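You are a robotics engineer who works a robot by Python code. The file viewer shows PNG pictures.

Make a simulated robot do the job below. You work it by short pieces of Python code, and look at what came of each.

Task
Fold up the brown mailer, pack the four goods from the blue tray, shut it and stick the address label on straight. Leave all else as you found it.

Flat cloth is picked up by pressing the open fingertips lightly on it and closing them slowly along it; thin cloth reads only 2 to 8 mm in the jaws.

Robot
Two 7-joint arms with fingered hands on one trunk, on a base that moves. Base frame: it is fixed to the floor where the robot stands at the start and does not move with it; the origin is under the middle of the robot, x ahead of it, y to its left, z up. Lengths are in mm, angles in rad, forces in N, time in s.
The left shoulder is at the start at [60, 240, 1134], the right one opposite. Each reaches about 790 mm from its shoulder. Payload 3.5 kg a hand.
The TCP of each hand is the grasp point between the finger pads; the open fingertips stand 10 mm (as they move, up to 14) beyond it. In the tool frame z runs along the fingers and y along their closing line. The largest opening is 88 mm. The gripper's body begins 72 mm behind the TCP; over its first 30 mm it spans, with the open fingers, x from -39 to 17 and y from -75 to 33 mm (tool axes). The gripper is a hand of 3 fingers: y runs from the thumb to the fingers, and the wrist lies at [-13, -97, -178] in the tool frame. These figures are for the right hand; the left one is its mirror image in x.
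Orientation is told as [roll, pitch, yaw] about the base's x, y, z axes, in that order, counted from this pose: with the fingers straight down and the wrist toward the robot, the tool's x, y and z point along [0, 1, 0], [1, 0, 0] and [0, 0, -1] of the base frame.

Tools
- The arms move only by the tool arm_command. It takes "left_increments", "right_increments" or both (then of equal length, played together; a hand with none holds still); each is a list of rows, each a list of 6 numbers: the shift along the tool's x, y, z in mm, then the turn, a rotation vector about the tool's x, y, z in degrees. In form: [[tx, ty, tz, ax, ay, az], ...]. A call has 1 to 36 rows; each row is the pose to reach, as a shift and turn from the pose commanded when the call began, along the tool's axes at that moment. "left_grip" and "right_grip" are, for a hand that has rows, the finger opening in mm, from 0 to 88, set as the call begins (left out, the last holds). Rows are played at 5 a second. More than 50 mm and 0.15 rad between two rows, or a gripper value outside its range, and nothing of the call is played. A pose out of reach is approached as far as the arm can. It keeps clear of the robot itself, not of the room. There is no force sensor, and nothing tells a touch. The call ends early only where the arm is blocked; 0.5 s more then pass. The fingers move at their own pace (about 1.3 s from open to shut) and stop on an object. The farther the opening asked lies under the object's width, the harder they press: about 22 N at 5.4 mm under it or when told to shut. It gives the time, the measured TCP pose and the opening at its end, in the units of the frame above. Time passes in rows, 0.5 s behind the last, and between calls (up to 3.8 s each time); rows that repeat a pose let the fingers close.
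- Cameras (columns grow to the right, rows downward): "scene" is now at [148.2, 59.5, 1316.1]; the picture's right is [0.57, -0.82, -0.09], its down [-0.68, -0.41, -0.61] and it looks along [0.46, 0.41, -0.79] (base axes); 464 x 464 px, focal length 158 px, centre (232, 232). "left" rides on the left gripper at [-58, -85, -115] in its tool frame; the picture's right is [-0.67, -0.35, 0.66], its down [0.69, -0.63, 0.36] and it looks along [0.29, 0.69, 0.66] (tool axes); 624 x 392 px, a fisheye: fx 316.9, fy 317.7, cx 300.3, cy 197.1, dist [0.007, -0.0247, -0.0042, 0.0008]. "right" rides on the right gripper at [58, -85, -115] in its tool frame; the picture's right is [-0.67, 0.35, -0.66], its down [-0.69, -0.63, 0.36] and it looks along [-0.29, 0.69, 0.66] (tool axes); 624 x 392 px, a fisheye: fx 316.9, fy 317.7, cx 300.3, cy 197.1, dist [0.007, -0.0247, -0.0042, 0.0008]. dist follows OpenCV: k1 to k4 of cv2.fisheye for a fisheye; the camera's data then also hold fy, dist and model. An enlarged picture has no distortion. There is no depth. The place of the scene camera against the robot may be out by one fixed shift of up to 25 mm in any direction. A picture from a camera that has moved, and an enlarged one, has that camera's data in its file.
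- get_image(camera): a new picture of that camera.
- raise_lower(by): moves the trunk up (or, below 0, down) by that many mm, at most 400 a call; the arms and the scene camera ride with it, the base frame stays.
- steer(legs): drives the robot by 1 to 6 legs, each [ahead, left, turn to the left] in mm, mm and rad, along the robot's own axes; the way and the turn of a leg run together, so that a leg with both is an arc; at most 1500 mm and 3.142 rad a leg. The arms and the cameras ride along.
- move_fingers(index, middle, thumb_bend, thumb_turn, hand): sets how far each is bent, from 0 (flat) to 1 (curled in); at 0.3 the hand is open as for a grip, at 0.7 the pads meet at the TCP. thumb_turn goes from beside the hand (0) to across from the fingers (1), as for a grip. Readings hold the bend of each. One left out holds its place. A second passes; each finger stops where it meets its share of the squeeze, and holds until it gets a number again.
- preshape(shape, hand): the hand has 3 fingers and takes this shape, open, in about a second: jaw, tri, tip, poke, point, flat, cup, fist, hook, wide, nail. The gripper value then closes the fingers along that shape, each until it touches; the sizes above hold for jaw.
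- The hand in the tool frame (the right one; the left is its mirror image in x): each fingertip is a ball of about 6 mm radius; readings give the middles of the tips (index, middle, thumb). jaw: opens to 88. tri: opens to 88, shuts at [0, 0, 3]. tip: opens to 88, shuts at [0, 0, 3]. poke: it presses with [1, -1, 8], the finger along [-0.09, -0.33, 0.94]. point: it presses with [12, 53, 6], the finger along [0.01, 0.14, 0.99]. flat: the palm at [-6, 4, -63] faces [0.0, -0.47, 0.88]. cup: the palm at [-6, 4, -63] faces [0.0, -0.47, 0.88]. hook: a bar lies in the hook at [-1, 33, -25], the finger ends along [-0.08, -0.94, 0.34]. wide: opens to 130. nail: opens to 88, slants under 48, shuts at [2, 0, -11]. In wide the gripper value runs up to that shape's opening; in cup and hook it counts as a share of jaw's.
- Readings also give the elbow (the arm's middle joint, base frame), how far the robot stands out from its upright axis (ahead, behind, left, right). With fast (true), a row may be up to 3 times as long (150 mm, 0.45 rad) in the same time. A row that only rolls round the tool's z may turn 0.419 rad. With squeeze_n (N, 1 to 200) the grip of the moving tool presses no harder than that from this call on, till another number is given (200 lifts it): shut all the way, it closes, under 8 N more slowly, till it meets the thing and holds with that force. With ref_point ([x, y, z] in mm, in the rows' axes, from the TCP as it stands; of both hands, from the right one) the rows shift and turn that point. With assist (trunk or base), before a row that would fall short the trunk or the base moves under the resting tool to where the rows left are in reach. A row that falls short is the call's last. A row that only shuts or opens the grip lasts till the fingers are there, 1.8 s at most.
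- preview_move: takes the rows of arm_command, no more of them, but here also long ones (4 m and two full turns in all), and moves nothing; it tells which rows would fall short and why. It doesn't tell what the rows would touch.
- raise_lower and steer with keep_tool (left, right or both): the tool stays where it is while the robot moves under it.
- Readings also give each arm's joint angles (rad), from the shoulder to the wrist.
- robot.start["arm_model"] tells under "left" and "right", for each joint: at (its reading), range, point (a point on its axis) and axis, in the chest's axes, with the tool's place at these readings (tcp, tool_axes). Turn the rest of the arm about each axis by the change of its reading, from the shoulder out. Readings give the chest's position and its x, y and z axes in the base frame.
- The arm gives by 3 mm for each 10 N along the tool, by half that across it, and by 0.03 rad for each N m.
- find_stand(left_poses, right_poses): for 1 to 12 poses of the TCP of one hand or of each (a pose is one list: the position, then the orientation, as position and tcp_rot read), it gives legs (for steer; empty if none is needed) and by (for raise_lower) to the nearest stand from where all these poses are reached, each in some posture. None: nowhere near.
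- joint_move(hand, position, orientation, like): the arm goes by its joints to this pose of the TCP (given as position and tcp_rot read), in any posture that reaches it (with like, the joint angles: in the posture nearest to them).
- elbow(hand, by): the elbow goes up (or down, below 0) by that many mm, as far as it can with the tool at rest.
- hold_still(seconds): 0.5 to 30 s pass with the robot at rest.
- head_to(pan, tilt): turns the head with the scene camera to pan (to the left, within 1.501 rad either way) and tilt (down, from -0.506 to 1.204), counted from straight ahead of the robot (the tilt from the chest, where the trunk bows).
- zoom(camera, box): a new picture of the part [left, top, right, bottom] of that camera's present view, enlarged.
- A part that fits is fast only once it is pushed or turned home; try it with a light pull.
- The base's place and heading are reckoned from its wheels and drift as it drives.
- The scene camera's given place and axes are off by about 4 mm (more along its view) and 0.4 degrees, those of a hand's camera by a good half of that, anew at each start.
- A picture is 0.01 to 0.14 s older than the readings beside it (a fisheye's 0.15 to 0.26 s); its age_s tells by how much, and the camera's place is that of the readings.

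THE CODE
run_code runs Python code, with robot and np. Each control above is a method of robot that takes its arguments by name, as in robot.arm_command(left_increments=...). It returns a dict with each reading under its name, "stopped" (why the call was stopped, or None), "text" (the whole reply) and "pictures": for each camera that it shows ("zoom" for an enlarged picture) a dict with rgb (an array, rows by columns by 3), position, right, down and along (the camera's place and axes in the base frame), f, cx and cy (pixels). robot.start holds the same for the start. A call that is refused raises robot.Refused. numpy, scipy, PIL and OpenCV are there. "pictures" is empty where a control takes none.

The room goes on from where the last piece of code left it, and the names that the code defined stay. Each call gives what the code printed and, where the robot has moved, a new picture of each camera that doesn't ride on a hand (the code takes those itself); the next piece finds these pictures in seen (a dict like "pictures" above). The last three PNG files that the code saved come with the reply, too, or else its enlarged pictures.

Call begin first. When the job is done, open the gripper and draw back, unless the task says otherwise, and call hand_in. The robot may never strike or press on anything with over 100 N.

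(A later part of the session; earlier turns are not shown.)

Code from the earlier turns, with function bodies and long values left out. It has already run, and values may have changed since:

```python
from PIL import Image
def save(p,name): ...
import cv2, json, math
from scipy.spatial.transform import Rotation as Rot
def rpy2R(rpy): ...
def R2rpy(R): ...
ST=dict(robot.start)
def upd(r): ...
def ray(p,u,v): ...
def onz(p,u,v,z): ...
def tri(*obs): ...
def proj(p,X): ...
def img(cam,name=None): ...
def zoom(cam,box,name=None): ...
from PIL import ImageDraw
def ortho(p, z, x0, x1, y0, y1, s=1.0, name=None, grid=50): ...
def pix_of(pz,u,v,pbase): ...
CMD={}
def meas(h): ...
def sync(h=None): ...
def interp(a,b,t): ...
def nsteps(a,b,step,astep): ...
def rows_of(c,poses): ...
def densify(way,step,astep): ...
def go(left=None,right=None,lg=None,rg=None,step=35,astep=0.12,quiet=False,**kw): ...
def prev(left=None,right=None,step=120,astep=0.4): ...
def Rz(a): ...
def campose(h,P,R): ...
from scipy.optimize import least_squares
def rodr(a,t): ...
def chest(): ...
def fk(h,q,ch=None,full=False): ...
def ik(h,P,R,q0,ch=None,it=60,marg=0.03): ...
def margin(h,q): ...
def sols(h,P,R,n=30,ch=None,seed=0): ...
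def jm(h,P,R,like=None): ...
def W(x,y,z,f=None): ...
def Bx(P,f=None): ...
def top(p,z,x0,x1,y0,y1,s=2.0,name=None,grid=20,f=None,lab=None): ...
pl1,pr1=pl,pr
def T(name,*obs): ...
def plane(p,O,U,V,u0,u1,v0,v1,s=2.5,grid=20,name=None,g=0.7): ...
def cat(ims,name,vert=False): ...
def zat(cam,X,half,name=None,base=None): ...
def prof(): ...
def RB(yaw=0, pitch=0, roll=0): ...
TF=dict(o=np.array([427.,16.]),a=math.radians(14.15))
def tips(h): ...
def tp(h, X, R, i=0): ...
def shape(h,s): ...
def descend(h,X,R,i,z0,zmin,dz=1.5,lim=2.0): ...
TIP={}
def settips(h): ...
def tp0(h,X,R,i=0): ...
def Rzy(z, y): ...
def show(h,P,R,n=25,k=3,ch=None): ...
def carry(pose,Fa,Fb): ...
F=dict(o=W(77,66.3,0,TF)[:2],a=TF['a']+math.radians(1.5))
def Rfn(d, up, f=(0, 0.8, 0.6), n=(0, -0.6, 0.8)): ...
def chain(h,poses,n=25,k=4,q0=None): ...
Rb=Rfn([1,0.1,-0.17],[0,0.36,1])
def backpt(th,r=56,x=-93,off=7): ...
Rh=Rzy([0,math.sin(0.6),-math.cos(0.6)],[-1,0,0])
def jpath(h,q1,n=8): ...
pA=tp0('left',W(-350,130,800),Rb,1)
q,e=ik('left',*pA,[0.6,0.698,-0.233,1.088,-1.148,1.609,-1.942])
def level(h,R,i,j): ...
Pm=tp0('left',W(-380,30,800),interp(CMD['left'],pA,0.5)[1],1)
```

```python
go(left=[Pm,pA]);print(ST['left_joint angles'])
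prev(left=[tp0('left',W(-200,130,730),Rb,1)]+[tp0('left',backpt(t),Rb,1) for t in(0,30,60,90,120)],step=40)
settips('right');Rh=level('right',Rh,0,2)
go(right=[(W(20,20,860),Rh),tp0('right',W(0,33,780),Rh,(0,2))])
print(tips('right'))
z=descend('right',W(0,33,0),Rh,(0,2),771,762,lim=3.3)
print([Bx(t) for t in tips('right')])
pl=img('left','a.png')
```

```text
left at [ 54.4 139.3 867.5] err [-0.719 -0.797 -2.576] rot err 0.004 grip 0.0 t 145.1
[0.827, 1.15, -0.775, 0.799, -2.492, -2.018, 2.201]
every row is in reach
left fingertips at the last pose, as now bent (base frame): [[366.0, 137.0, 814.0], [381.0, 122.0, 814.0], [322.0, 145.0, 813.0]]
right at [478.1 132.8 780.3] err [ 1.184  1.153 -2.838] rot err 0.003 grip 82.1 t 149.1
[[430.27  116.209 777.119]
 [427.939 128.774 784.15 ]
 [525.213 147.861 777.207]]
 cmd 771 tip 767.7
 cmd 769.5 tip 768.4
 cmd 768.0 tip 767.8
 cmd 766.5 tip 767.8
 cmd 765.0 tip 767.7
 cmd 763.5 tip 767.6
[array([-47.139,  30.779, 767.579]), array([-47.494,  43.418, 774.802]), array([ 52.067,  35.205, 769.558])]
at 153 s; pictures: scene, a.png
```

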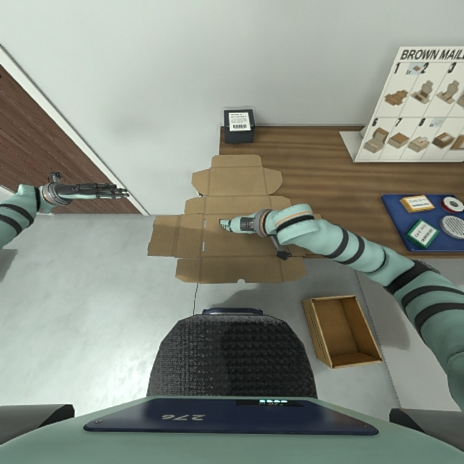

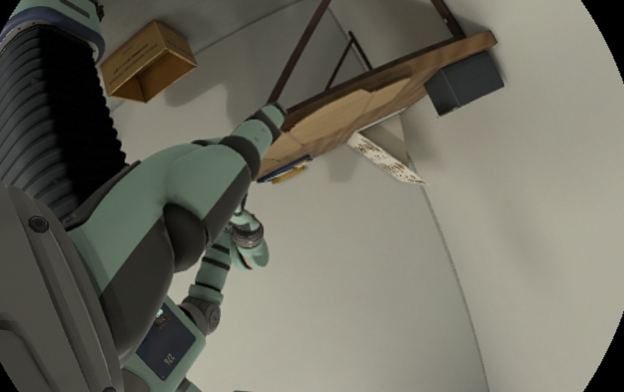

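```python
ZB=762.5
go(left=[tp0('left',W(-230,130,730),Rb,1),tp0('left',W(-97,128,735),Rb,1)],step=25)
print([Bx(t) for t in tips('left')])
go(left=[tp0('left',backpt(t,x=-95),Rb,1) for t in(0,7,14,21,28,35)],step=8)
zoom('scene',[130,130,310,310],'a.png');pl=img('left','b.png')
```

```text
left at [299.3 208.1 804.1] err [ 0.021  1.68  -0.976] rot err 0.002 grip 0.0 t 158.8
[array([-107.775,  146.835,  735.051]), array([-96.53 , 129.787, 733.958]), array([-148.034,  166.971,  733.905])]
left at [301.  202.7 855. ] err [-1.854  1.626 -2.962] rot err 0.014 grip 0.0 t 160.9
at 161 s; pictures: scene, a.png, b.png
```

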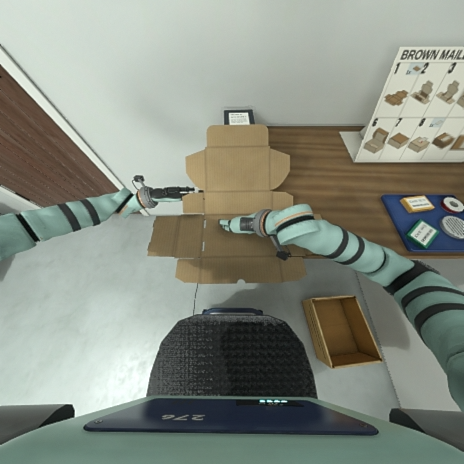

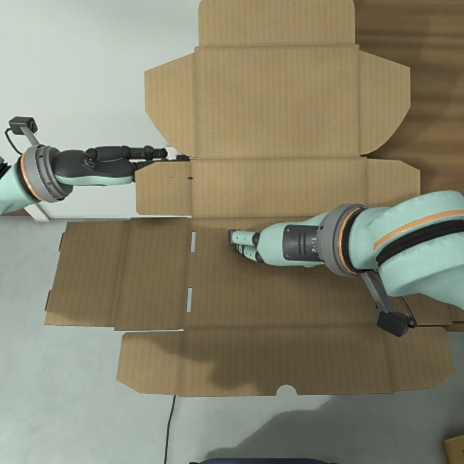

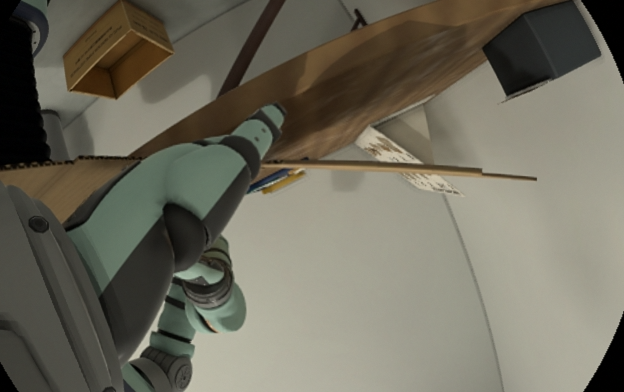

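```python
zoom('scene',[170,165,230,225],'a.png');pr=img('right','b.png');print([Bx(t) for t in tips('left')],ST['left_fingertips'])
```

```text
[array([-107.515,  141.713,  787.363]), array([-97.779, 124.13 , 778.981]), array([-148.531,  161.791,  784.872])] [[-8.1, 77.9, -16.7], [7.1, 92.8, -21.3], [-34.1, 48.2, -39.8]]
at 164 s; pictures: a.png, b.png
```

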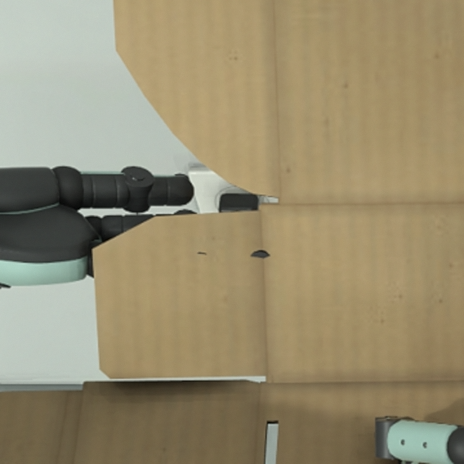

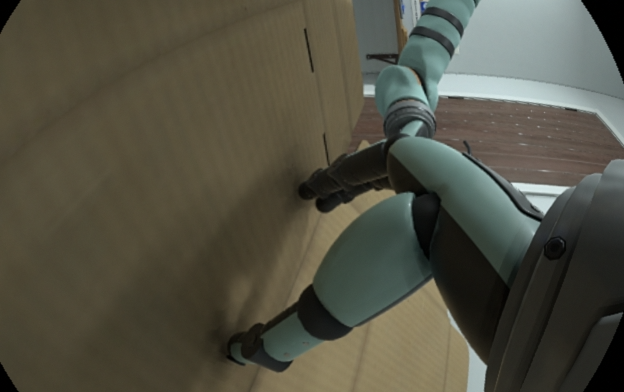

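```python
go(left=[tp0('left',backpt(t,x=-90,off=5),Rb,1) for t in range(42,92,7)],step=8)
print([Bx(t) for t in tips('left')],ST['left_fingertips'],[Bx(t) for t in tips('right')])
zoom('scene',[120,110,330,320],'a.png');pl=img('left','b.png')
```

```text
left at [319.6 160.1 887.1] err [-0.441  1.842 -0.555] rot err 0.012 grip 0.0 t 167.9
[array([-101.532,   95.806,  814.103]), array([-89.514,  78.336, 823.167]), array([-141.711,  115.888,  817.004])] [[-10.1, 81.2, -20.8], [11.0, 85.6, -12.6], [-34.1, 48.2, -39.8]] [array([-44.939,  30.768, 768.715]), array([-49.317,  42.909, 776.141]), array([ 48.913,  34.334, 770.193])]
at 168 s; pictures: scene, a.png, b.png
```

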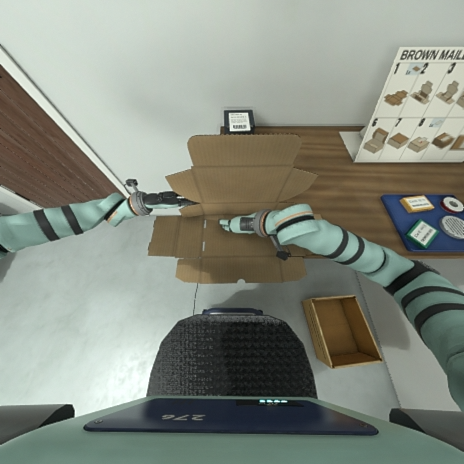

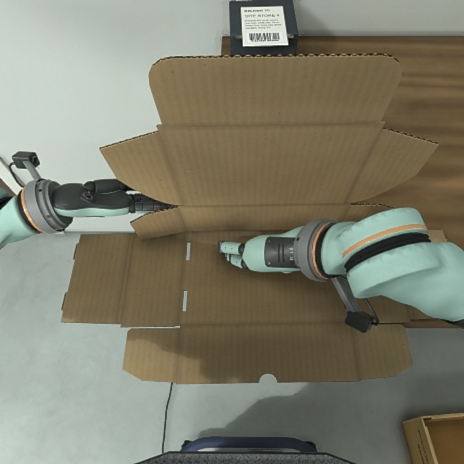

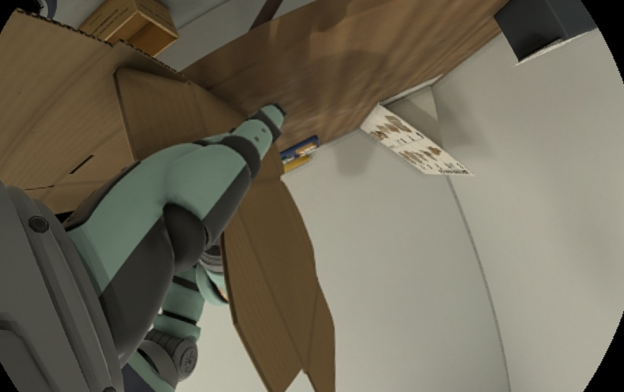

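```python
go(left=[tp0('left',backpt(t,x=-90,off=4),Rb,1) for t in (98,105,112)],step=8)
zA=zoom('scene',[120,110,330,320],'a.png')
go(left=[tp0('left',backpt(t,x=-92,off=7),Rb,1) for t in (100,85,70,55,45)],step=8)
upd(robot.hold_still(seconds=1.0))
zB=zoom('scene',[120,110,330,320],'b.png')
Fo=dict(o=np.array([589.2,209.0]),a=math.radians(5.2))
top(pr1,766.5,-130,280,-150,360,2.2,'c.png',20,Fo)
```

```text
left at [325.  139.8 883.5] err [-0.785  2.044 -1.497] rot err 0.015 grip 0.0 t 171.4
left at [307.3 198.3 864.7] err [ 0.117  1.559 -1.524] rot err 0.003 grip 0.0 t 174.1
at 175 s; pictures: scene, a.png, b.png, c.png
```

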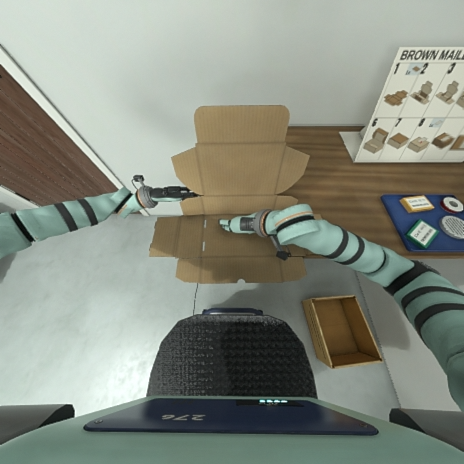

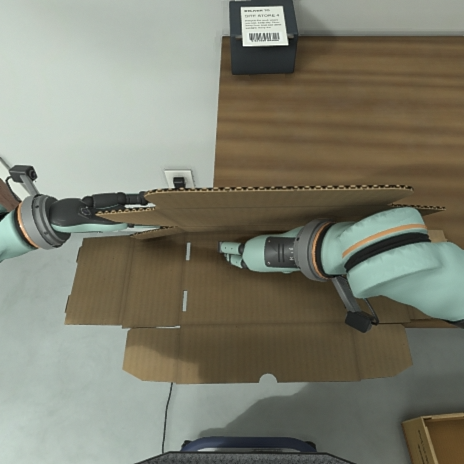

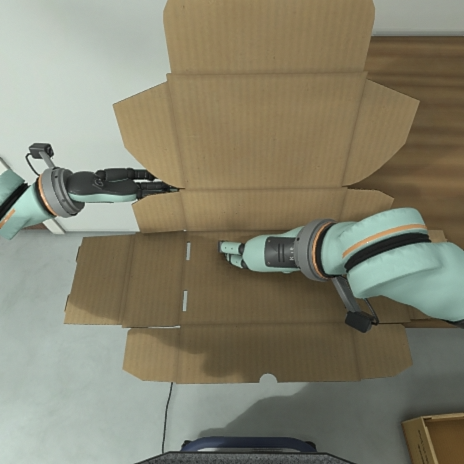

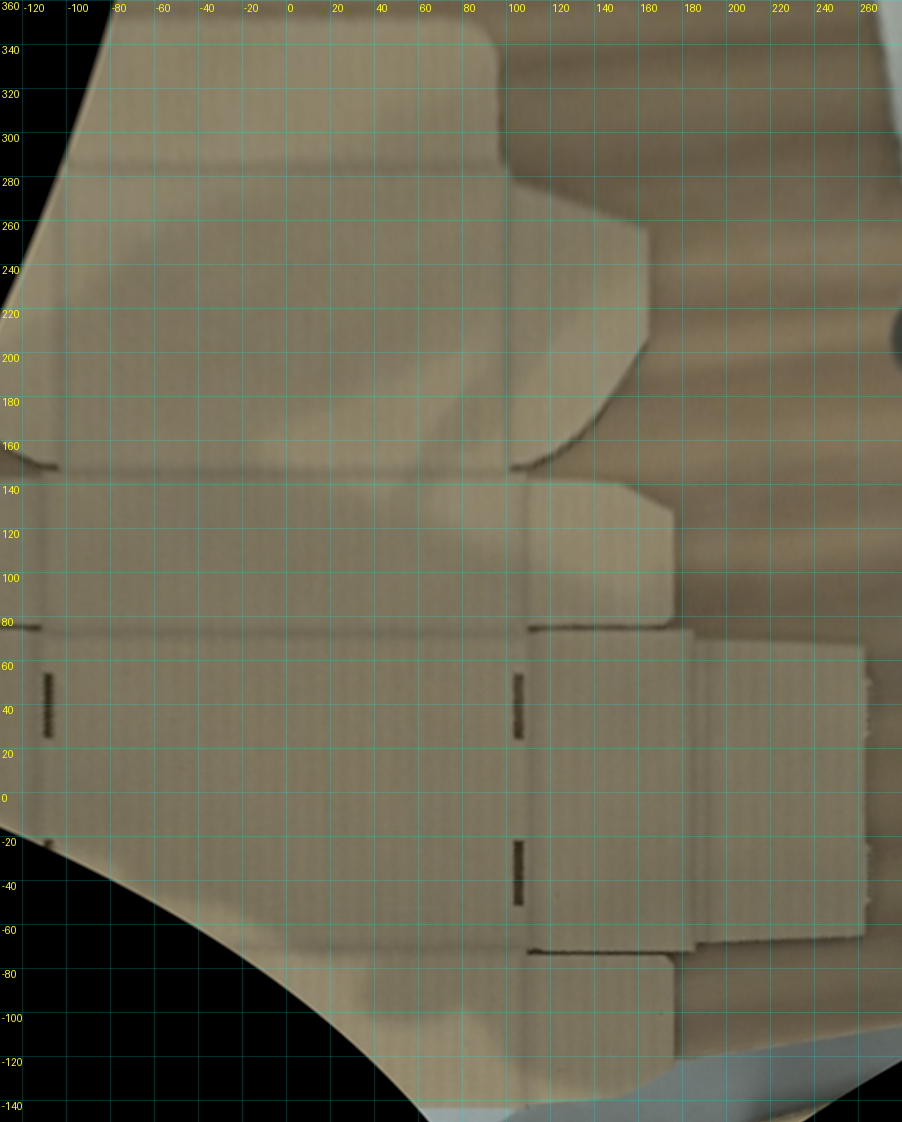

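```python
ANG=dict(front=0,back=0,lid=0,tuck=0,eFL=0,eFR=0,eBL=0,eBR=0,oL=0,oR=0,sL=0,sR=0,iL=0,iR=0,dL=0,dR=0)
def hinge(p,ax,deg):
    R=rodr(np.array(ax,float),math.radians(deg));M=np.eye(4);M[:3,:3]=R;p=np.array([p[0],p[1],0.]);M[:3,3]=p-R@p;return M
def panels(A):
    P={};I=np.eye(4)
    P['base']=(I,[(-113,-72.5),(113,-72.5),(113,72.5),(-113,72.5)])
    Mf=hinge((0,-72.5),(-1,0,0),A['front']);Mb=hinge((0,72.5),(1,0,0),A['back'])
    Ml=Mb@hinge((0,145.5),(1,0,0),A['lid']);Mt=Ml@hinge((0,285.5),(1,0,0),A['tuck'])
    P['front']=(Mf,[(-111,-72.5),(111,-72.5),(111,-145),(-111,-145)])
    P['back']=(Mb,[(-111,72.5),(111,72.5),(111,145.5),(-111,145.5)])
    P['lid']=(Ml,[(-103.5,145.5),(103.5,145.5),(103.5,285.5),(-103.5,285.5)])
    P['tuck']=(Mt,[(-98,285.5),(98,285.5),(98,335),(93,348),(80,354),(-80,354),(-93,348),(-98,335)])
    for s,n in((-1,'L'),(1,'R')):
        ax=(0,-s,0)
        ear=lambda t:[(s*111,t*75.5),(s*176,t*75.5),(s*179,t*79),(s*179,t*127),(s*154,t*140),(s*111,t*142.5)]
        P['eF'+n]=(Mf@hinge((s*111,0),ax,A['eF'+n]),ear(-1));P['eB'+n]=(Mb@hinge((s*111,0),ax,A['eB'+n]),ear(1))
        Mo=hinge((s*113,0),ax,A['o'+n]);Ms=Mo@hinge((s*186.5,0),ax,A['s'+n]);Mi=Ms@hinge((s*192.5,0),ax,A['i'+n])
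        P['o'+n]=(Mo,[(s*113,-73),(s*186.5,-73),(s*186.5,73),(s*113,73)])
        P['s'+n]=(Ms,[(s*186.5,-69),(s*192.5,-69),(s*192.5,69),(s*186.5,69)])
        P['i'+n]=(Mi,[(s*192.5,-69),(s*266,-66),(s*266,66),(s*192.5,69)])
        P['d'+n]=(Ml@hinge((s*103.5,0),ax,A['d'+n]),[(s*103.5,148),(s*120,151),(s*136,164),(s*152,184),(s*167.5,207),(s*167.5,256),(s*103.5,278)])
        for t in(-1,1): P['slot'+n+str(t)]=(I,[(s*105.3,t*23),(s*109.7,t*23),(s*109.7,t*52.5),(s*105.3,t*52.5)])
    return P
def mpt(name,x,y,A=None,f=None,off=0):
    M=panels(A or ANG)[name][0];v=M@np.array([x,y,off,1.]);return W(v[0],v[1],ZB+v[2],f)
def overlay(p,A=None,f=None,name=None,sc=2,extra=()):
    im=Image.fromarray(np.clip(255*(p['rgb']/255.)**0.8,0,255).astype(np.uint8));im=im.resize((int(im.width*sc),int(im.height*sc)),Image.BICUBIC);d=ImageDraw.Draw(im,'RGBA')
    for n,(M,poly) in panels(A or ANG).items():
        pts=[]
        for a,b in zip(poly,poly[1:]+poly[:1]):
            for t in np.linspace(0,1,6):
                v=M@np.array([a[0]+(b[0]-a[0])*t,a[1]+(b[1]-a[1])*t,0,1]);pts.append(W(v[0],v[1],ZB+v[2],f))
        if (((np.array(pts)-p['position'])@p['along'])<20).any(): continue
        uv=(proj(p,pts)+0.5)*sc;d.line([tuple(x) for x in uv],fill=(0,255,255,170),width=1)
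    for X in extra:
        u,v=(proj(p,X)[0]+.5)*sc;d.ellipse([u-3,v-3,u+3,v+3],outline=(255,0,0,255))
    if name: im.save(name)
    return im
pr=img('right');pl=img('left')
A=dict(ANG,back=60)
overlay(zB,A,name='a.png',extra=list(tips('left'))+list(tips('right')))
cat([overlay(pr,A,sc=1.5),overlay(pl,A,sc=1.5)],'b.png',True)
```

```text
at 177 s; pictures: a.png, b.png
```

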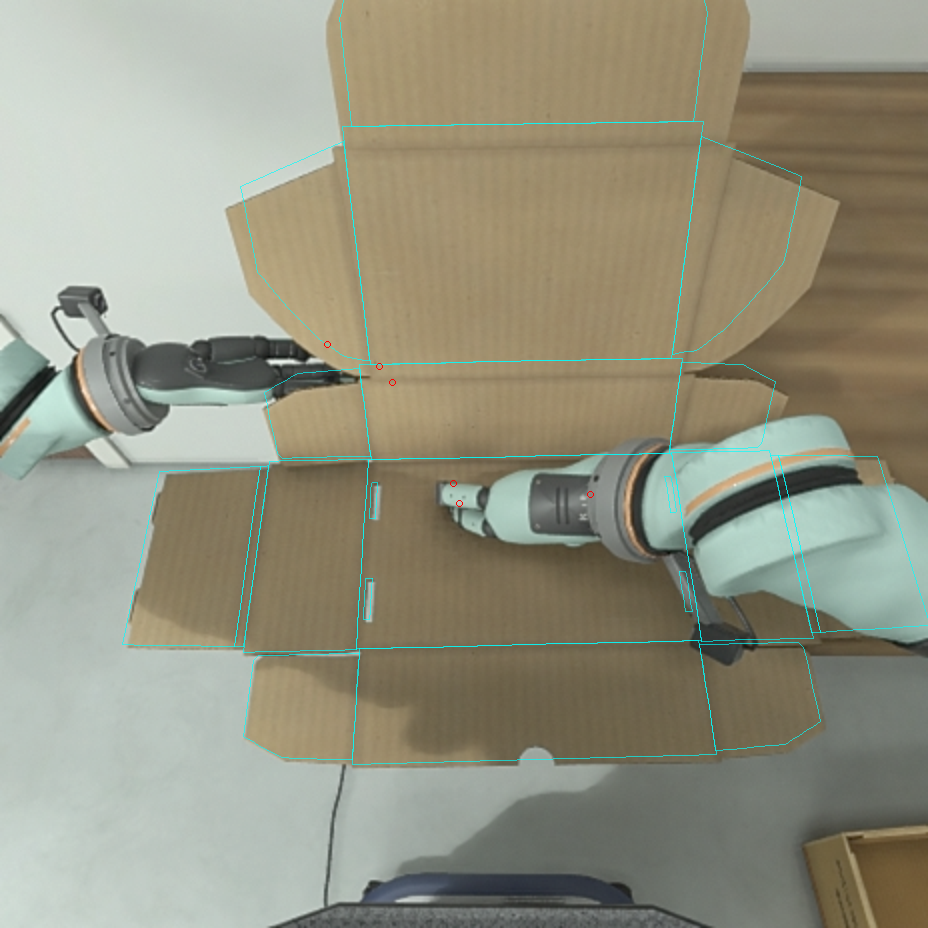

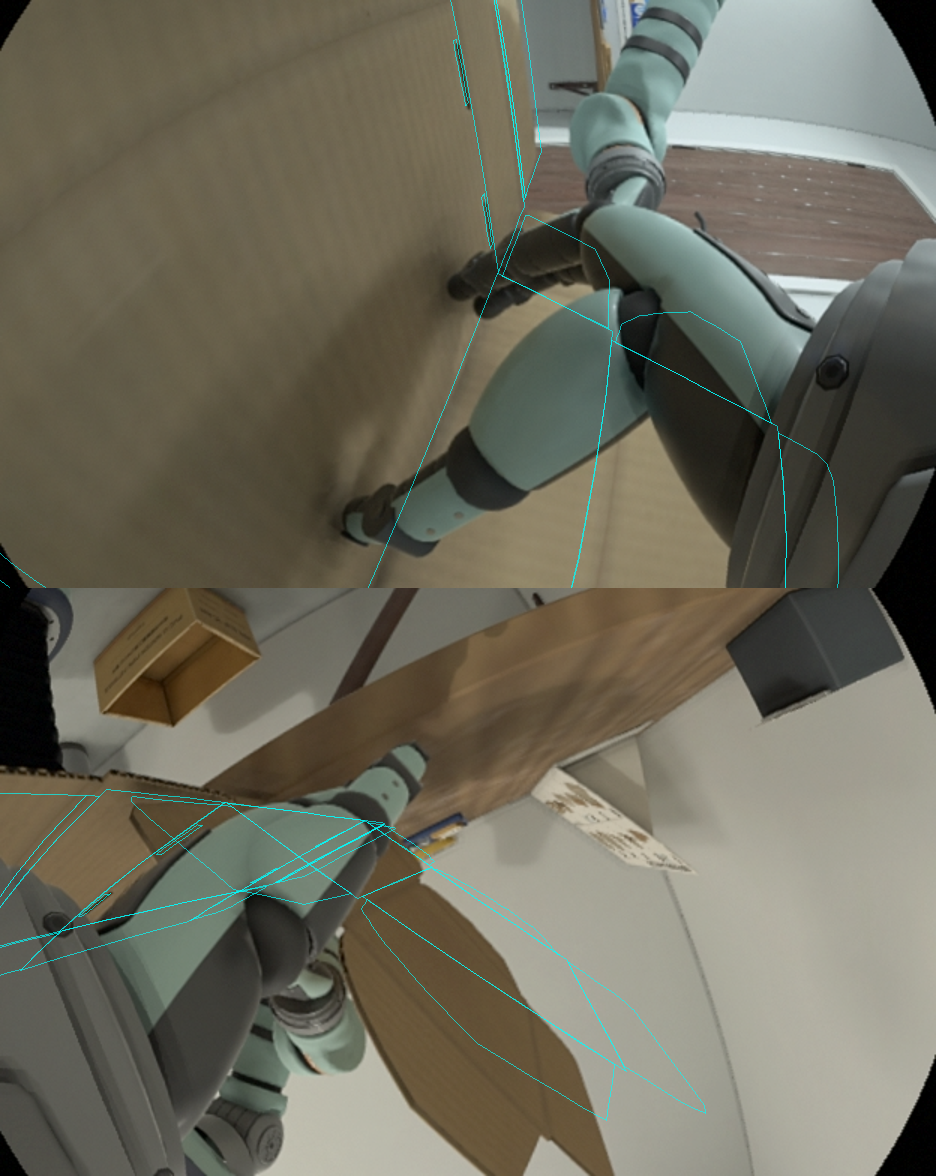

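```python
def fit(obs,free,sc=1.0,apply=True,camz=False):
    # obs: (pic,panel,x,y,u,v); free: names in ANG or 'x','y','a'
    def unpack(v):
        A=dict(ANG);f=dict(o=F['o'].copy(),a=F['a'])
        for n,x in zip(free,v):
            if n=='x':f['o'][0]+=x
            elif n=='y':f['o'][1]+=x
            elif n=='a':f['a']+=math.radians(x)
            else:A[n]+=x
        return A,f
    def res(v):
        A,f=unpack(v);r=[]
        for p,n,x,y,u,w in obs:
            X=mpt(n,x,y,A,f)
            if camz: X=X-np.array([0,0,v[-1]])
            r+=list(proj(p,X)[0]-[(u/sc-0.5) if sc!=1 else u,(w/sc-0.5) if sc!=1 else w])
        return np.array(r)
    s=least_squares(res,np.zeros(len(free)+camz),diff_step=None,x_scale=1.0);A,f=unpack(s.x)
    print({n:round(A[n],1) for n in free if n in A},'F in TF',Bx(np.r_[f['o'],0],TF)[:2].round(1),round(math.degrees(f['a']-TF['a']),2),'rms',np.sqrt((s.fun**2).mean()).round(2),s.x[-1] if camz else '')
    if apply: ANG.update(A);F.update(f)
    return A,f
ANG['back']=70
obs=[(zB,'base',-107.5,37.7,376,501),(zB,'base',-107.5,-37.7,369,601),(zB,'front',-111,-145,353,766),(zB,'front',111,-145,718,763),(zB,'oL',-186.5,-73,245,652),(zB,'oL',-186.5,73,268,465),(zB,'eFR',179,-127,826,724),(zB,'eFL',-179,-127,246,738),
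(zB,'lid',-103.5,285.5,332,146),(zB,'lid',103.5,285.5,735,143),(zB,'dL',-167.5,256,226,208),(zB,'dR',167.5,256,839,202),(zB,'back',-103.5,145.5,371,378),(zB,'back',103.5,145.5,683,374),(zB,'eBR',179,127,788,397)]
fit(obs,['x','y','a','back','lid','front','oL','dL','dR'],2,apply=False,camz=True)
```

```text
{'back': np.float64(75.3), 'lid': np.float64(-2.4), 'front': np.float64(-0.4), 'oL': np.float64(-0.5), 'dL': np.float64(-0.7), 'dR': np.float64(2.0)} F in TF [79. 64.] 1.11 rms 0.75 -1.3324911971381237
at 177 s; pictures: none, as the robot has not moved
```

```python
fit(obs,['x','y','a','back','lid'],2)
fit([(zA,'dL',-167.5,256,95,215),(zA,'dR',167.5,256,446,208),(zA,'tuck',-80,354,160,190),(zA,'tuck',80,354,400,186)],['back'],1,apply=False)
P,R=CMD['right']
go(right=[(P+[0,0,18],R),tp0('right',W(0,-38,780),Rh,(0,2)),tp0('right',W(0,-38,764),Rh,(0,2))],step=20)
print([Bx(t) for t in tips('right')])
go(left=[tp0('left',backpt(t,x=-90,off=4),Rb,1) for t in (60,75,90,100,110,118,124,129)],step=8)
print([Bx(t) for t in tips('left')])
zA=zoom('scene',[120,110,330,320],'a.png');pr=img('right','c.png')
go(left=[tp0('left',backpt(t,x=-92,off=7),Rb,1) for t in (115,100,85,70,55)],step=10)
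upd(robot.hold_still(seconds=1.0))
zB=zoom('scene',[120,110,330,320]);ANG['back']=90;overlay(zB,name='b.png')
```

```text
{'back': np.float64(74.6), 'lid': np.float64(-1.6)} F in TF [79.1 64.3] 1.05 rms 0.87 
{'back': np.float64(118.1)} F in TF [79.1 64.3] 1.05 rms 1.6 
right at [498.   61.5 768.5] err [-0.265 -0.252  1.362] rot err 0.005 grip 82.9 t 181.1
[array([-48.758, -39.371, 766.907]), array([-49.211, -28.276, 772.656]), array([ 51.331, -33.869, 768.224])]
left at [331.7 125.4 877.6] err [-0.696  2.632 -0.013] rot err 0.014 grip 0.0 t 184.4
[array([-101.692,   60.597,  804.603]), array([-90.332,  44.674, 807.633]), array([-142.126,   80.157,  807.504])]
left at [312.  190.3 871.5] err [-0.121  0.515 -1.933] rot err 0.005 grip 0.0 t 187.0
at 188 s; pictures: scene, a.png, c.png, b.png
```

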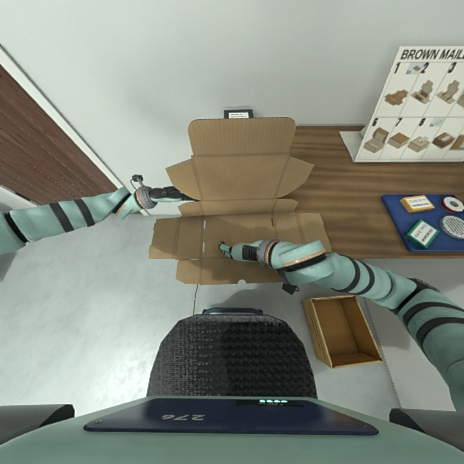

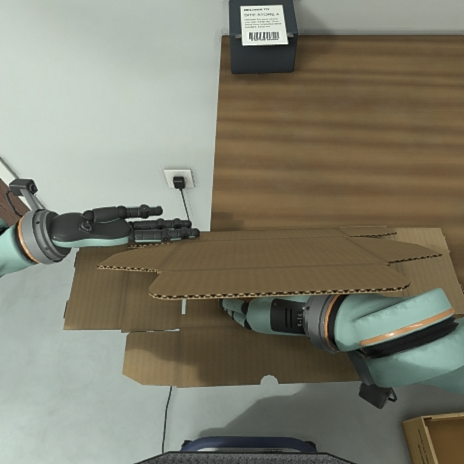

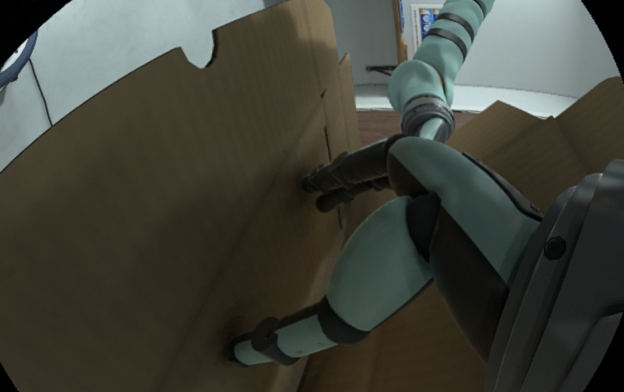

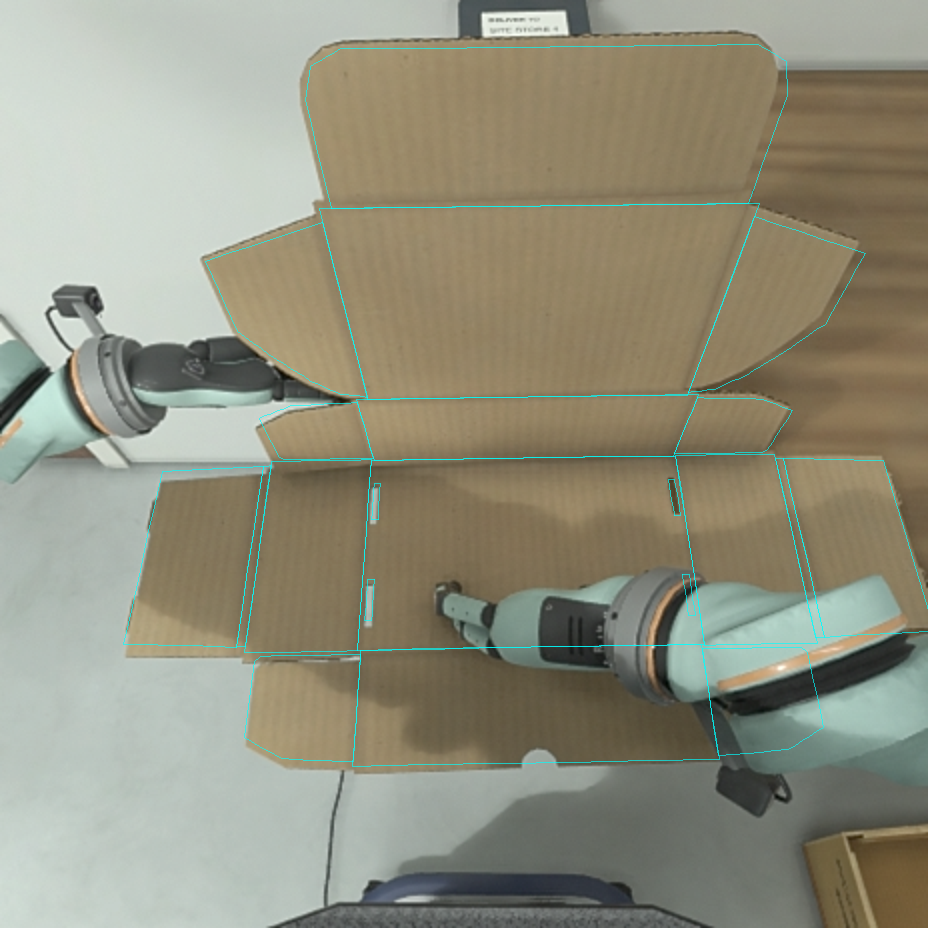

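```python
obs=[(zB,'base',-107.5,37.7,374,505),(zB,'base',-107.5,-37.7,369,606),(zB,'front',-111,-145,354,773),(zB,'oL',-186.5,-73,244,662),(zB,'base',107.5,37.7,675,496),
(zB,'lid',-103.5,285.5,315,202),(zB,'lid',103.5,285.5,753,197),(zB,'dL',-167.5,256,202,258),(zB,'dR',167.5,256,858,242),(zB,'back',-103.5,145.5,364,399),(zB,'back',103.5,145.5,692,392),(zB,'eBR',179,127,791,406)]
fit(obs,['x','y','a','back','lid'],2)
go(left=tp0('left',W(-300,115,830),Rb,1),right=(CMD['right'][0]+[0,0,25],None))
go(left=tp0('left',W(-330,-40,850),Rfn([0.8,0.5,-0.25],[0,0.2,1]),1),right=(W(90,-30,850),None))
upd(robot.raise_lower(by=80));upd(robot.steer(legs=[[-30,0,0]]));sync();print(ST['chest position'],ST['robot x, y, heading'],Bx(meas('left')[0]),Bx(meas('right')[0]))
def frontpt(th,r=56,x=-10,off=6):
    t=math.radians(th);return W(x,-72.5-r*math.cos(t)-off*math.sin(t),ZB-1+r*math.sin(t)-off*math.cos(t))
for d in([0.5,0.85,-0.25],[0.7,0.7,-0.25]):
    Rf=Rfn(d,[-0.25,0.1,1])
    poses=[tp0('left',W(-60,-190,800),Rf,1),tp0('left',W(-60,-190,735),Rf,1)]+[tp0('left',frontpt(t),Rf,1) for t in(0,30,60,90,133)]
    chain('left',densify({'left':poses},40,0.12)['left'],q0=ST['left_joint angles'])
```

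```text
{'back': np.float64(87.1), 'lid': np.float64(-0.4)} F in TF [78.7 62. ] 1.85 rms 1.02 
left at [109.9 134.6 898.9] err [ 0.075  1.213 -1.176] rot err 0.005 grip 0.0 t 192.6
right at [496.   61.8 789.9] err [-2.265  0.048 -2.238] rot err 0.006 grip 87.4 t 192.6
left at [117.6  71.2 908.6] err [-21.22  124.006 -20.122] rot err 0.316 grip 0.0 t 194.3
right at [522.7  72.2 806.7] err [-60.227 -19.071 -43.3  ] rot err 0.007 grip 87.4 t 194.3
[571.7, -328.1, 1138.4] [578.3, -345.6, 1.817] [-363.262   49.533  988.   ] [ 24.541 -61.552 886.9  ]
   0.13 [ 0.579  1.564 -1.086  1.705 -2.296 -1.226  1.327] [ 0.074  0.439 -0.979  2.092 -1.101 -0.759 -1.258] [-563. -291. 1121.]
   0.16 [ 0.596  1.553 -1.092  1.677 -2.317 -1.258  1.366] [ 0.117  0.586 -0.882  2.103 -1.12  -0.395 -1.258] [-562. -288. 1119.]
at 197 s; pictures: scene
```

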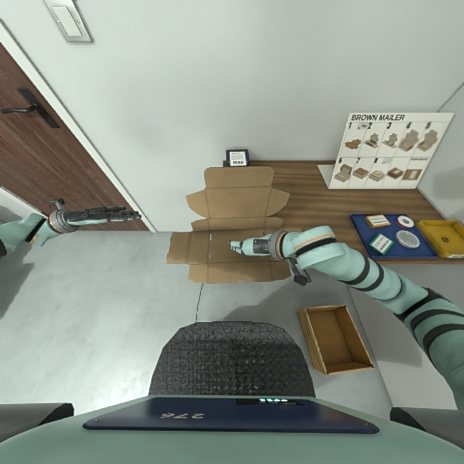

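```python
class Short(Exception):pass
def go(left=None,right=None,lg=None,rg=None,step=35,astep=0.12,quiet=False,tol=9,**kw):
    way={}
    for h,w in(('left',left),('right',right)):
        if w is not None: way[h]=[w] if isinstance(w,tuple) else w
    P=densify(way,step,astep);N=len(next(iter(P.values())));r=None
    for i in range(0,N,36):
        a=dict(kw)
        for h in P: a[h+'_increments']=rows_of(CMD[h],P[h][i:i+36])
        if i==0:
            if lg is not None:a['left_grip']=lg
            if rg is not None:a['right_grip']=rg
        r=upd(robot.arm_command(**a))
        for h in P: CMD[h]=P[h][min(i+35,N-1)]
        bad=[h for h in P if np.linalg.norm(meas(h)[0]-CMD[h][0])>tol or Rot.from_matrix(meas(h)[1].T@CMD[h][1]).magnitude()>0.08]
        if r['stopped'] or bad:
            print('STOPPED',r['stopped'],bad);print('\n'.join(l for l in r['text'].split('\n') if not any(l.startswith(k) for k in('left_b','right_b','chest','stands','head','trunk','left_sh','right_sh','left_el','right_el'))))
            for h in P: sync(h)
            raise Short()
    if not quiet:
        for h in P:
            m=meas(h);print(h,'box',Bx(m[0]).round(1),'err',(Rz(-F['a'])@(m[0]-CMD[h][0])).round(1),round(Rot.from_matrix(m[1].T@CMD[h][1]).magnitude(),3),'grip',ST[h+'_grip_width'],'qmarg',margin(h,np.array(ST[h+'_joint angles'])).min().round(2),'t',ST['clock'])
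    return r
def btips(h): return np.array([Bx(t)-[0,0,ZB] for t in tips(h)]).round(1)
print(ST['left_joint angles'])
for d,up in(([0.6,0.8,-0.25],[-0.25,0.1,1]),([0.6,0.8,-0.2],[0,0,-1]),([0.3,0.9,-0.2],[0,0,-1])):
    Rf=Rfn(d,up);print(d,up)
    poses=[tp0('left',W(-60,-190,735),Rf,1)]+[tp0('left',frontpt(t),Rf,1) for t in(0,30,60,90,133)]
    chain('left',poses,k=3)
```

```text
[0.674, 1.517, -1.094, 1.503, -2.347, -1.417, 1.574]
[0.6, 0.8, -0.25] [-0.25, 0.1, 1]
   0.33 [-0.349  0.616 -0.998  2.011 -2.074 -0.721 -0.46 ] [-0.358 -0.066 -0.472  2.081 -2.057  0.306 -1.206] [-428. -509.  904.]
   0.32 [-0.827 -0.017 -0.392  1.985 -1.14   0.76  -2.466] [-0.102  0.326 -0.738  2.096 -1.068 -0.29  -1.618] [-243. -623.  941.]
   0.31 [-0.112  0.727 -1.269  2.017 -1.692 -0.999 -0.587] [ 0.129  0.538 -0.979  2.107 -1.089 -0.66  -1.215] [-455. -441.  898.]
[0.6, 0.8, -0.2] [0, 0, -1]
   0.25 [-0.292  0.691 -1.035  2.098  1.858  0.567 -2.016] [ 0.222  0.612 -1.012  2.166  2.515  0.921 -2.518] [-448. -489.  908.]
   0.24 [ 0.497  0.77  -1.912  2.104 -0.661 -1.45   2.153] [ 0.828  0.767 -1.642  2.176 -0.185 -1.287  1.939] [-451. -277.  911.]
   0.24 [ 0.308  0.813 -1.702  2.107  1.674  1.238 -1.843] [ 0.68   0.766 -1.488  2.176  2.282  1.194 -2.034] [-467. -326.  908.]
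[0.3, 0.9, -0.2] [0, 0, -1]
   0.32 [-0.106  0.573 -1.376  2.029 -0.883 -1.286  1.847] [ 0.165  0.375 -1.093  2.108 -0.339 -1.328  1.412] [-415. -448.  874.]
   0.32 [ 0.615  0.443 -2.094  2.021  1.48   2.244 -2.067] [ 1.001  0.481 -1.826  2.115  2.059  2.021 -1.984] [-361. -246.  876.]
   0.32 [ 0.221  0.584 -1.702  2.029 -0.59  -1.696  2.146] [ 0.489  0.496 -1.374  2.116 -0.148 -1.63   1.837] [-413. -355.  866.]
at 197 s; pictures: none, as the robot has not moved
```

```python
Rf=Rfn([0.6,0.8,-0.22],[-0.25,0.1,1])
Rh=level('right',Rzy([0,math.sin(0.22),-math.cos(0.22)],[-1,0,0]),0,2)
way=[tp0('left',W(-230,-100,870),Rfn([0.8,0.6,-0.25],[-0.1,0.2,1]),1),tp0('left',W(-60,-190,820),Rf,1),tp0('left',W(-60,-190,735),Rf,1)]
prev(left=way+[tp0('left',frontpt(t),Rf,1) for t in(0,45,90,133)],step=50,astep=0.15)
go(left=way)
go(right=tp0('right',W(0,-25,785),Rh,(0,2)))
zB=zoom('scene',[140,140,340,340]);overlay(zB,name='a.png',extra=list(tips('left'))+list(tips('right')))
pr=img('right');overlay(pr,name='b.png',sc=1.5)
```

```text
left hand would fall short: row 11, 12, 13, 14 (row 11: the arm would meet the robot's body; short by 5.0 mm and 0.0 rad; another posture of the arm reaches the last pose; with assist the robot looks for a place from which the rows are in reach)
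left fingertips at the last pose, as now bent (base frame): [[469.0, 53.0, 805.0], [490.0, 56.0, 807.0], [433.0, 27.0, 811.0]]
left box [-108.2 -212.2  816.5] err [ 0.2 -0.4  6.8] 0.003 grip 0.0 qmarg 0.5 t 200.6
right box [  1.5 -23.6 786.3] err [ 1.  -0.4 -1.4] 0.006 grip 87.4 qmarg 0.63 t 201.8
at 202 s; pictures: scene, a.png, b.png
```

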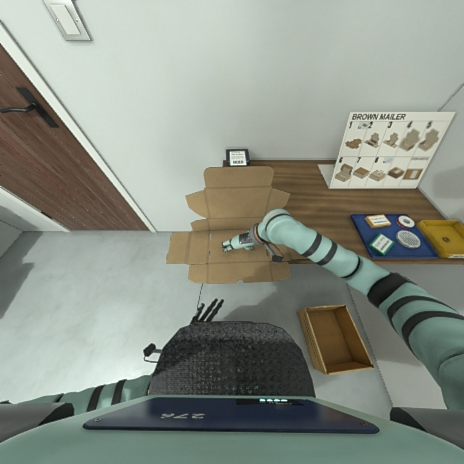

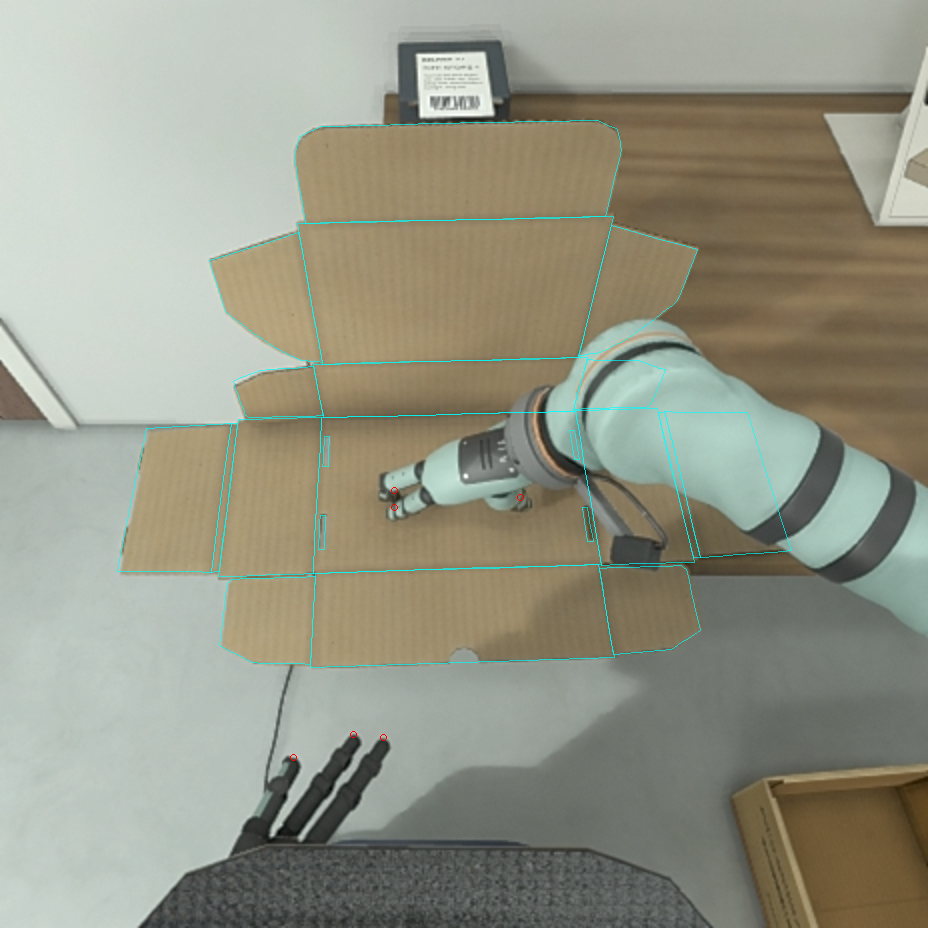

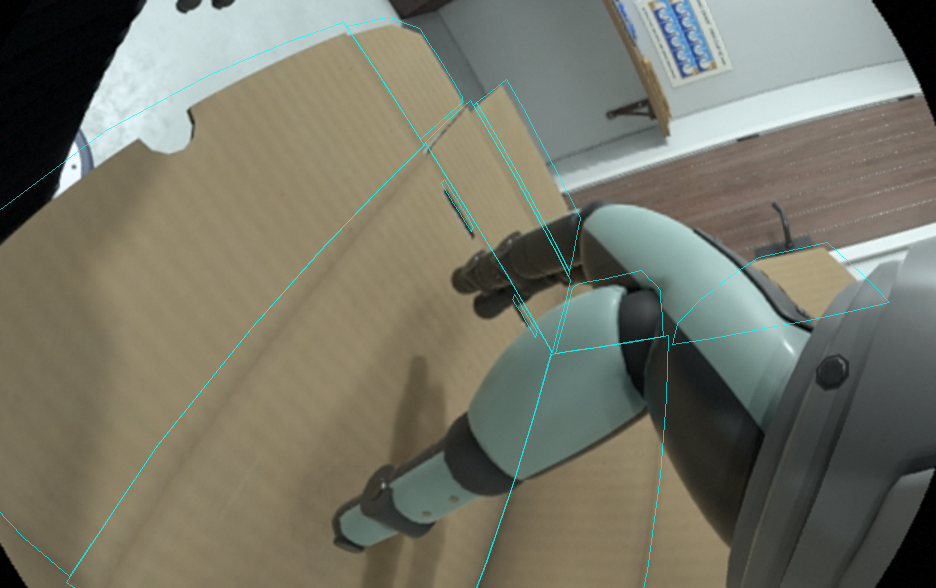

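```python
sync('left')
r=upd(robot.steer(legs=[[-80,0,0]],keep_tool='both'));print(r['stopped'],ST['robot x, y, heading']);sync()
print(btips('left'),btips('right'))
prev(left=[tp0('left',W(-60,-190,735),Rf,1),tp0('left',frontpt(0)-[0,0,20],Rf,1)]+[tp0('left',frontpt(t),Rf,1) for t in(0,45,90,133)],step=50,astep=0.15)
zB=zoom('scene',[150,120,330,300]);overlay(zB,name='a.png',extra=list(tips('left'))+list(tips('right')))
pr=img('right');overlay(pr,name='b.png',sc=1.5)
```

```text
None [598.0, -420.1, 1.818]
[[ -80.6 -187.8  -22.5]
 [ -59.3 -191.   -20.2]
 [-122.5 -203.   -16.2]] [[-48.  -27.9  21.1]
 [-47.9 -14.   23.2]
 [ 52.1 -22.7  22.4]]
every row is in reach
left fingertips at the last pose, as now bent (base frame): [[469.0, 54.0, 805.0], [490.0, 57.0, 807.0], [433.0, 28.0, 812.0]]
at 204 s; pictures: scene, a.png, b.png
```

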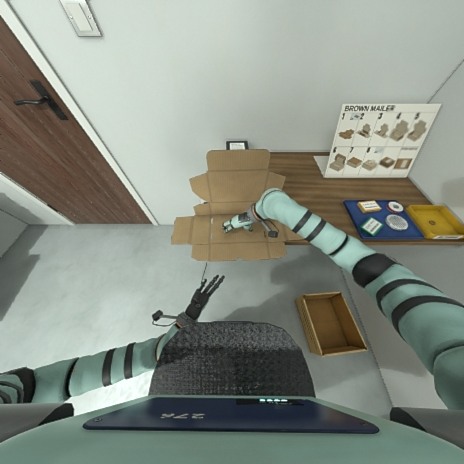

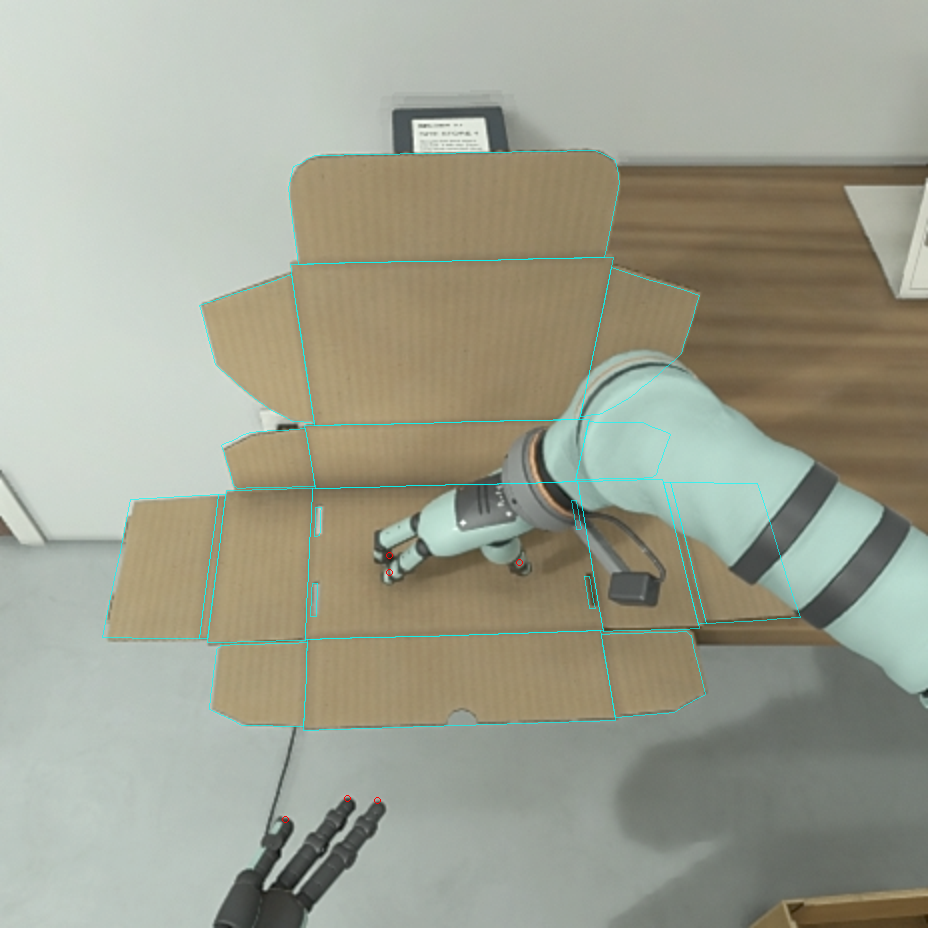

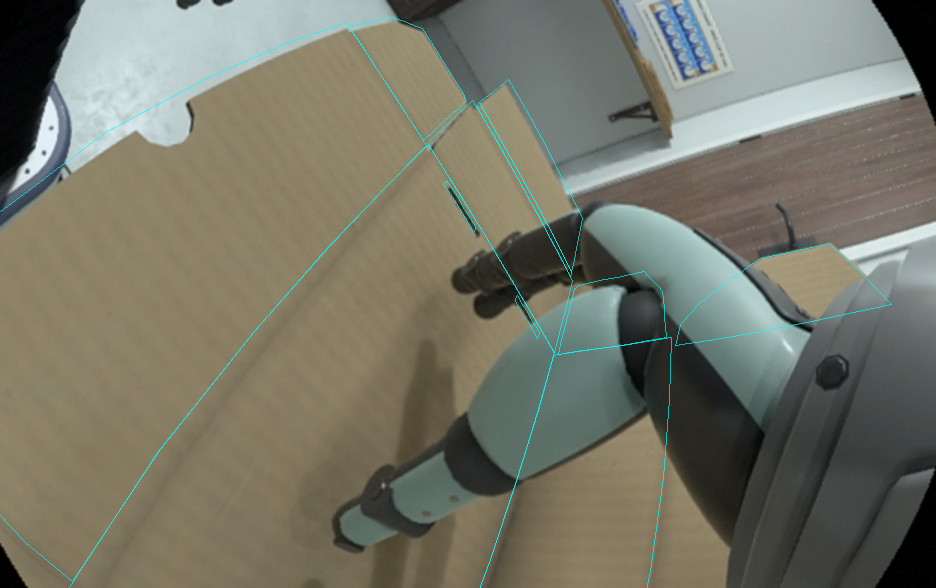

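```python
SCOFF=np.array([2.5,0,0.])
def fixsc(p):
    p['position']=np.array(p['position'])+Rz(ST['robot x, y, heading'][2])@SCOFF;return p
def img(cam,name=None):
    r=robot.get_image(camera=cam);p=r['pictures'][cam]
    if cam=='scene':fixsc(p)
    if name: save(p,name)
    return p
def zoom(cam,box,name=None):
    r=robot.zoom(camera=cam,box=[int(b) for b in box]);p=r['pictures']['zoom']
    if cam=='scene':fixsc(p)
    if name: save(p,name)
    return p
def look(name='a.png',X=None,half=85,sc=2):
    p=zat('scene',W(0,20,810) if X is None else X,half);overlay(p,name=name,sc=sc,extra=list(tips('left'))+list(tips('right')));return p
F['o']=W(0,2.5,0)[:2]
go(right=[tp0('right',W(0,-25,772),Rh,(0,2)),tp0('right',W(0,-25,763.5),Rh,(0,2))],step=6);print(btips('right'))
go(left=[tp0('left',frontpt(0,x=-25)-[0,0,20],Rf,1)],step=20)
go(left=[tp0('left',frontpt(t,x=-25),Rf,1) for t in range(0,96,8)],step=8);print(btips('left'),btips('right'))
ANG['front']=90;zB=look();pr=img('right');overlay(pr,name='b.png',sc=1.5)
```

```text
right box [ -1.  -22.  769.8] err [-1.4  1.2  3.6] 0.005 grip 87.3 qmarg 0.88 t 205.6
[[-50.6 -26.2   4.6]
 [-50.5 -12.3   6.7]
 [ 49.5 -20.7   6.1]]
left box [ -72.7 -149.6  809.6] err [ 0.7  0.8 -0.6] 0.001 grip 0.0 qmarg 0.65 t 206.9
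left box [ -74.2 -103.   891.3] err [-0.8 -0.7 -0.7] 0.014 grip 80.6 qmarg 0.42 t 210.2
[[-46.1 -82.3  50.6]
 [-24.6 -83.1  55.2]
 [-89.  -94.6  61. ]] [[-48.7 -27.2   6.3]
 [-50.6 -13.5   7. ]
 [ 48.4 -22.5   5.7]]
at 210 s; pictures: scene, a.png, b.png
```

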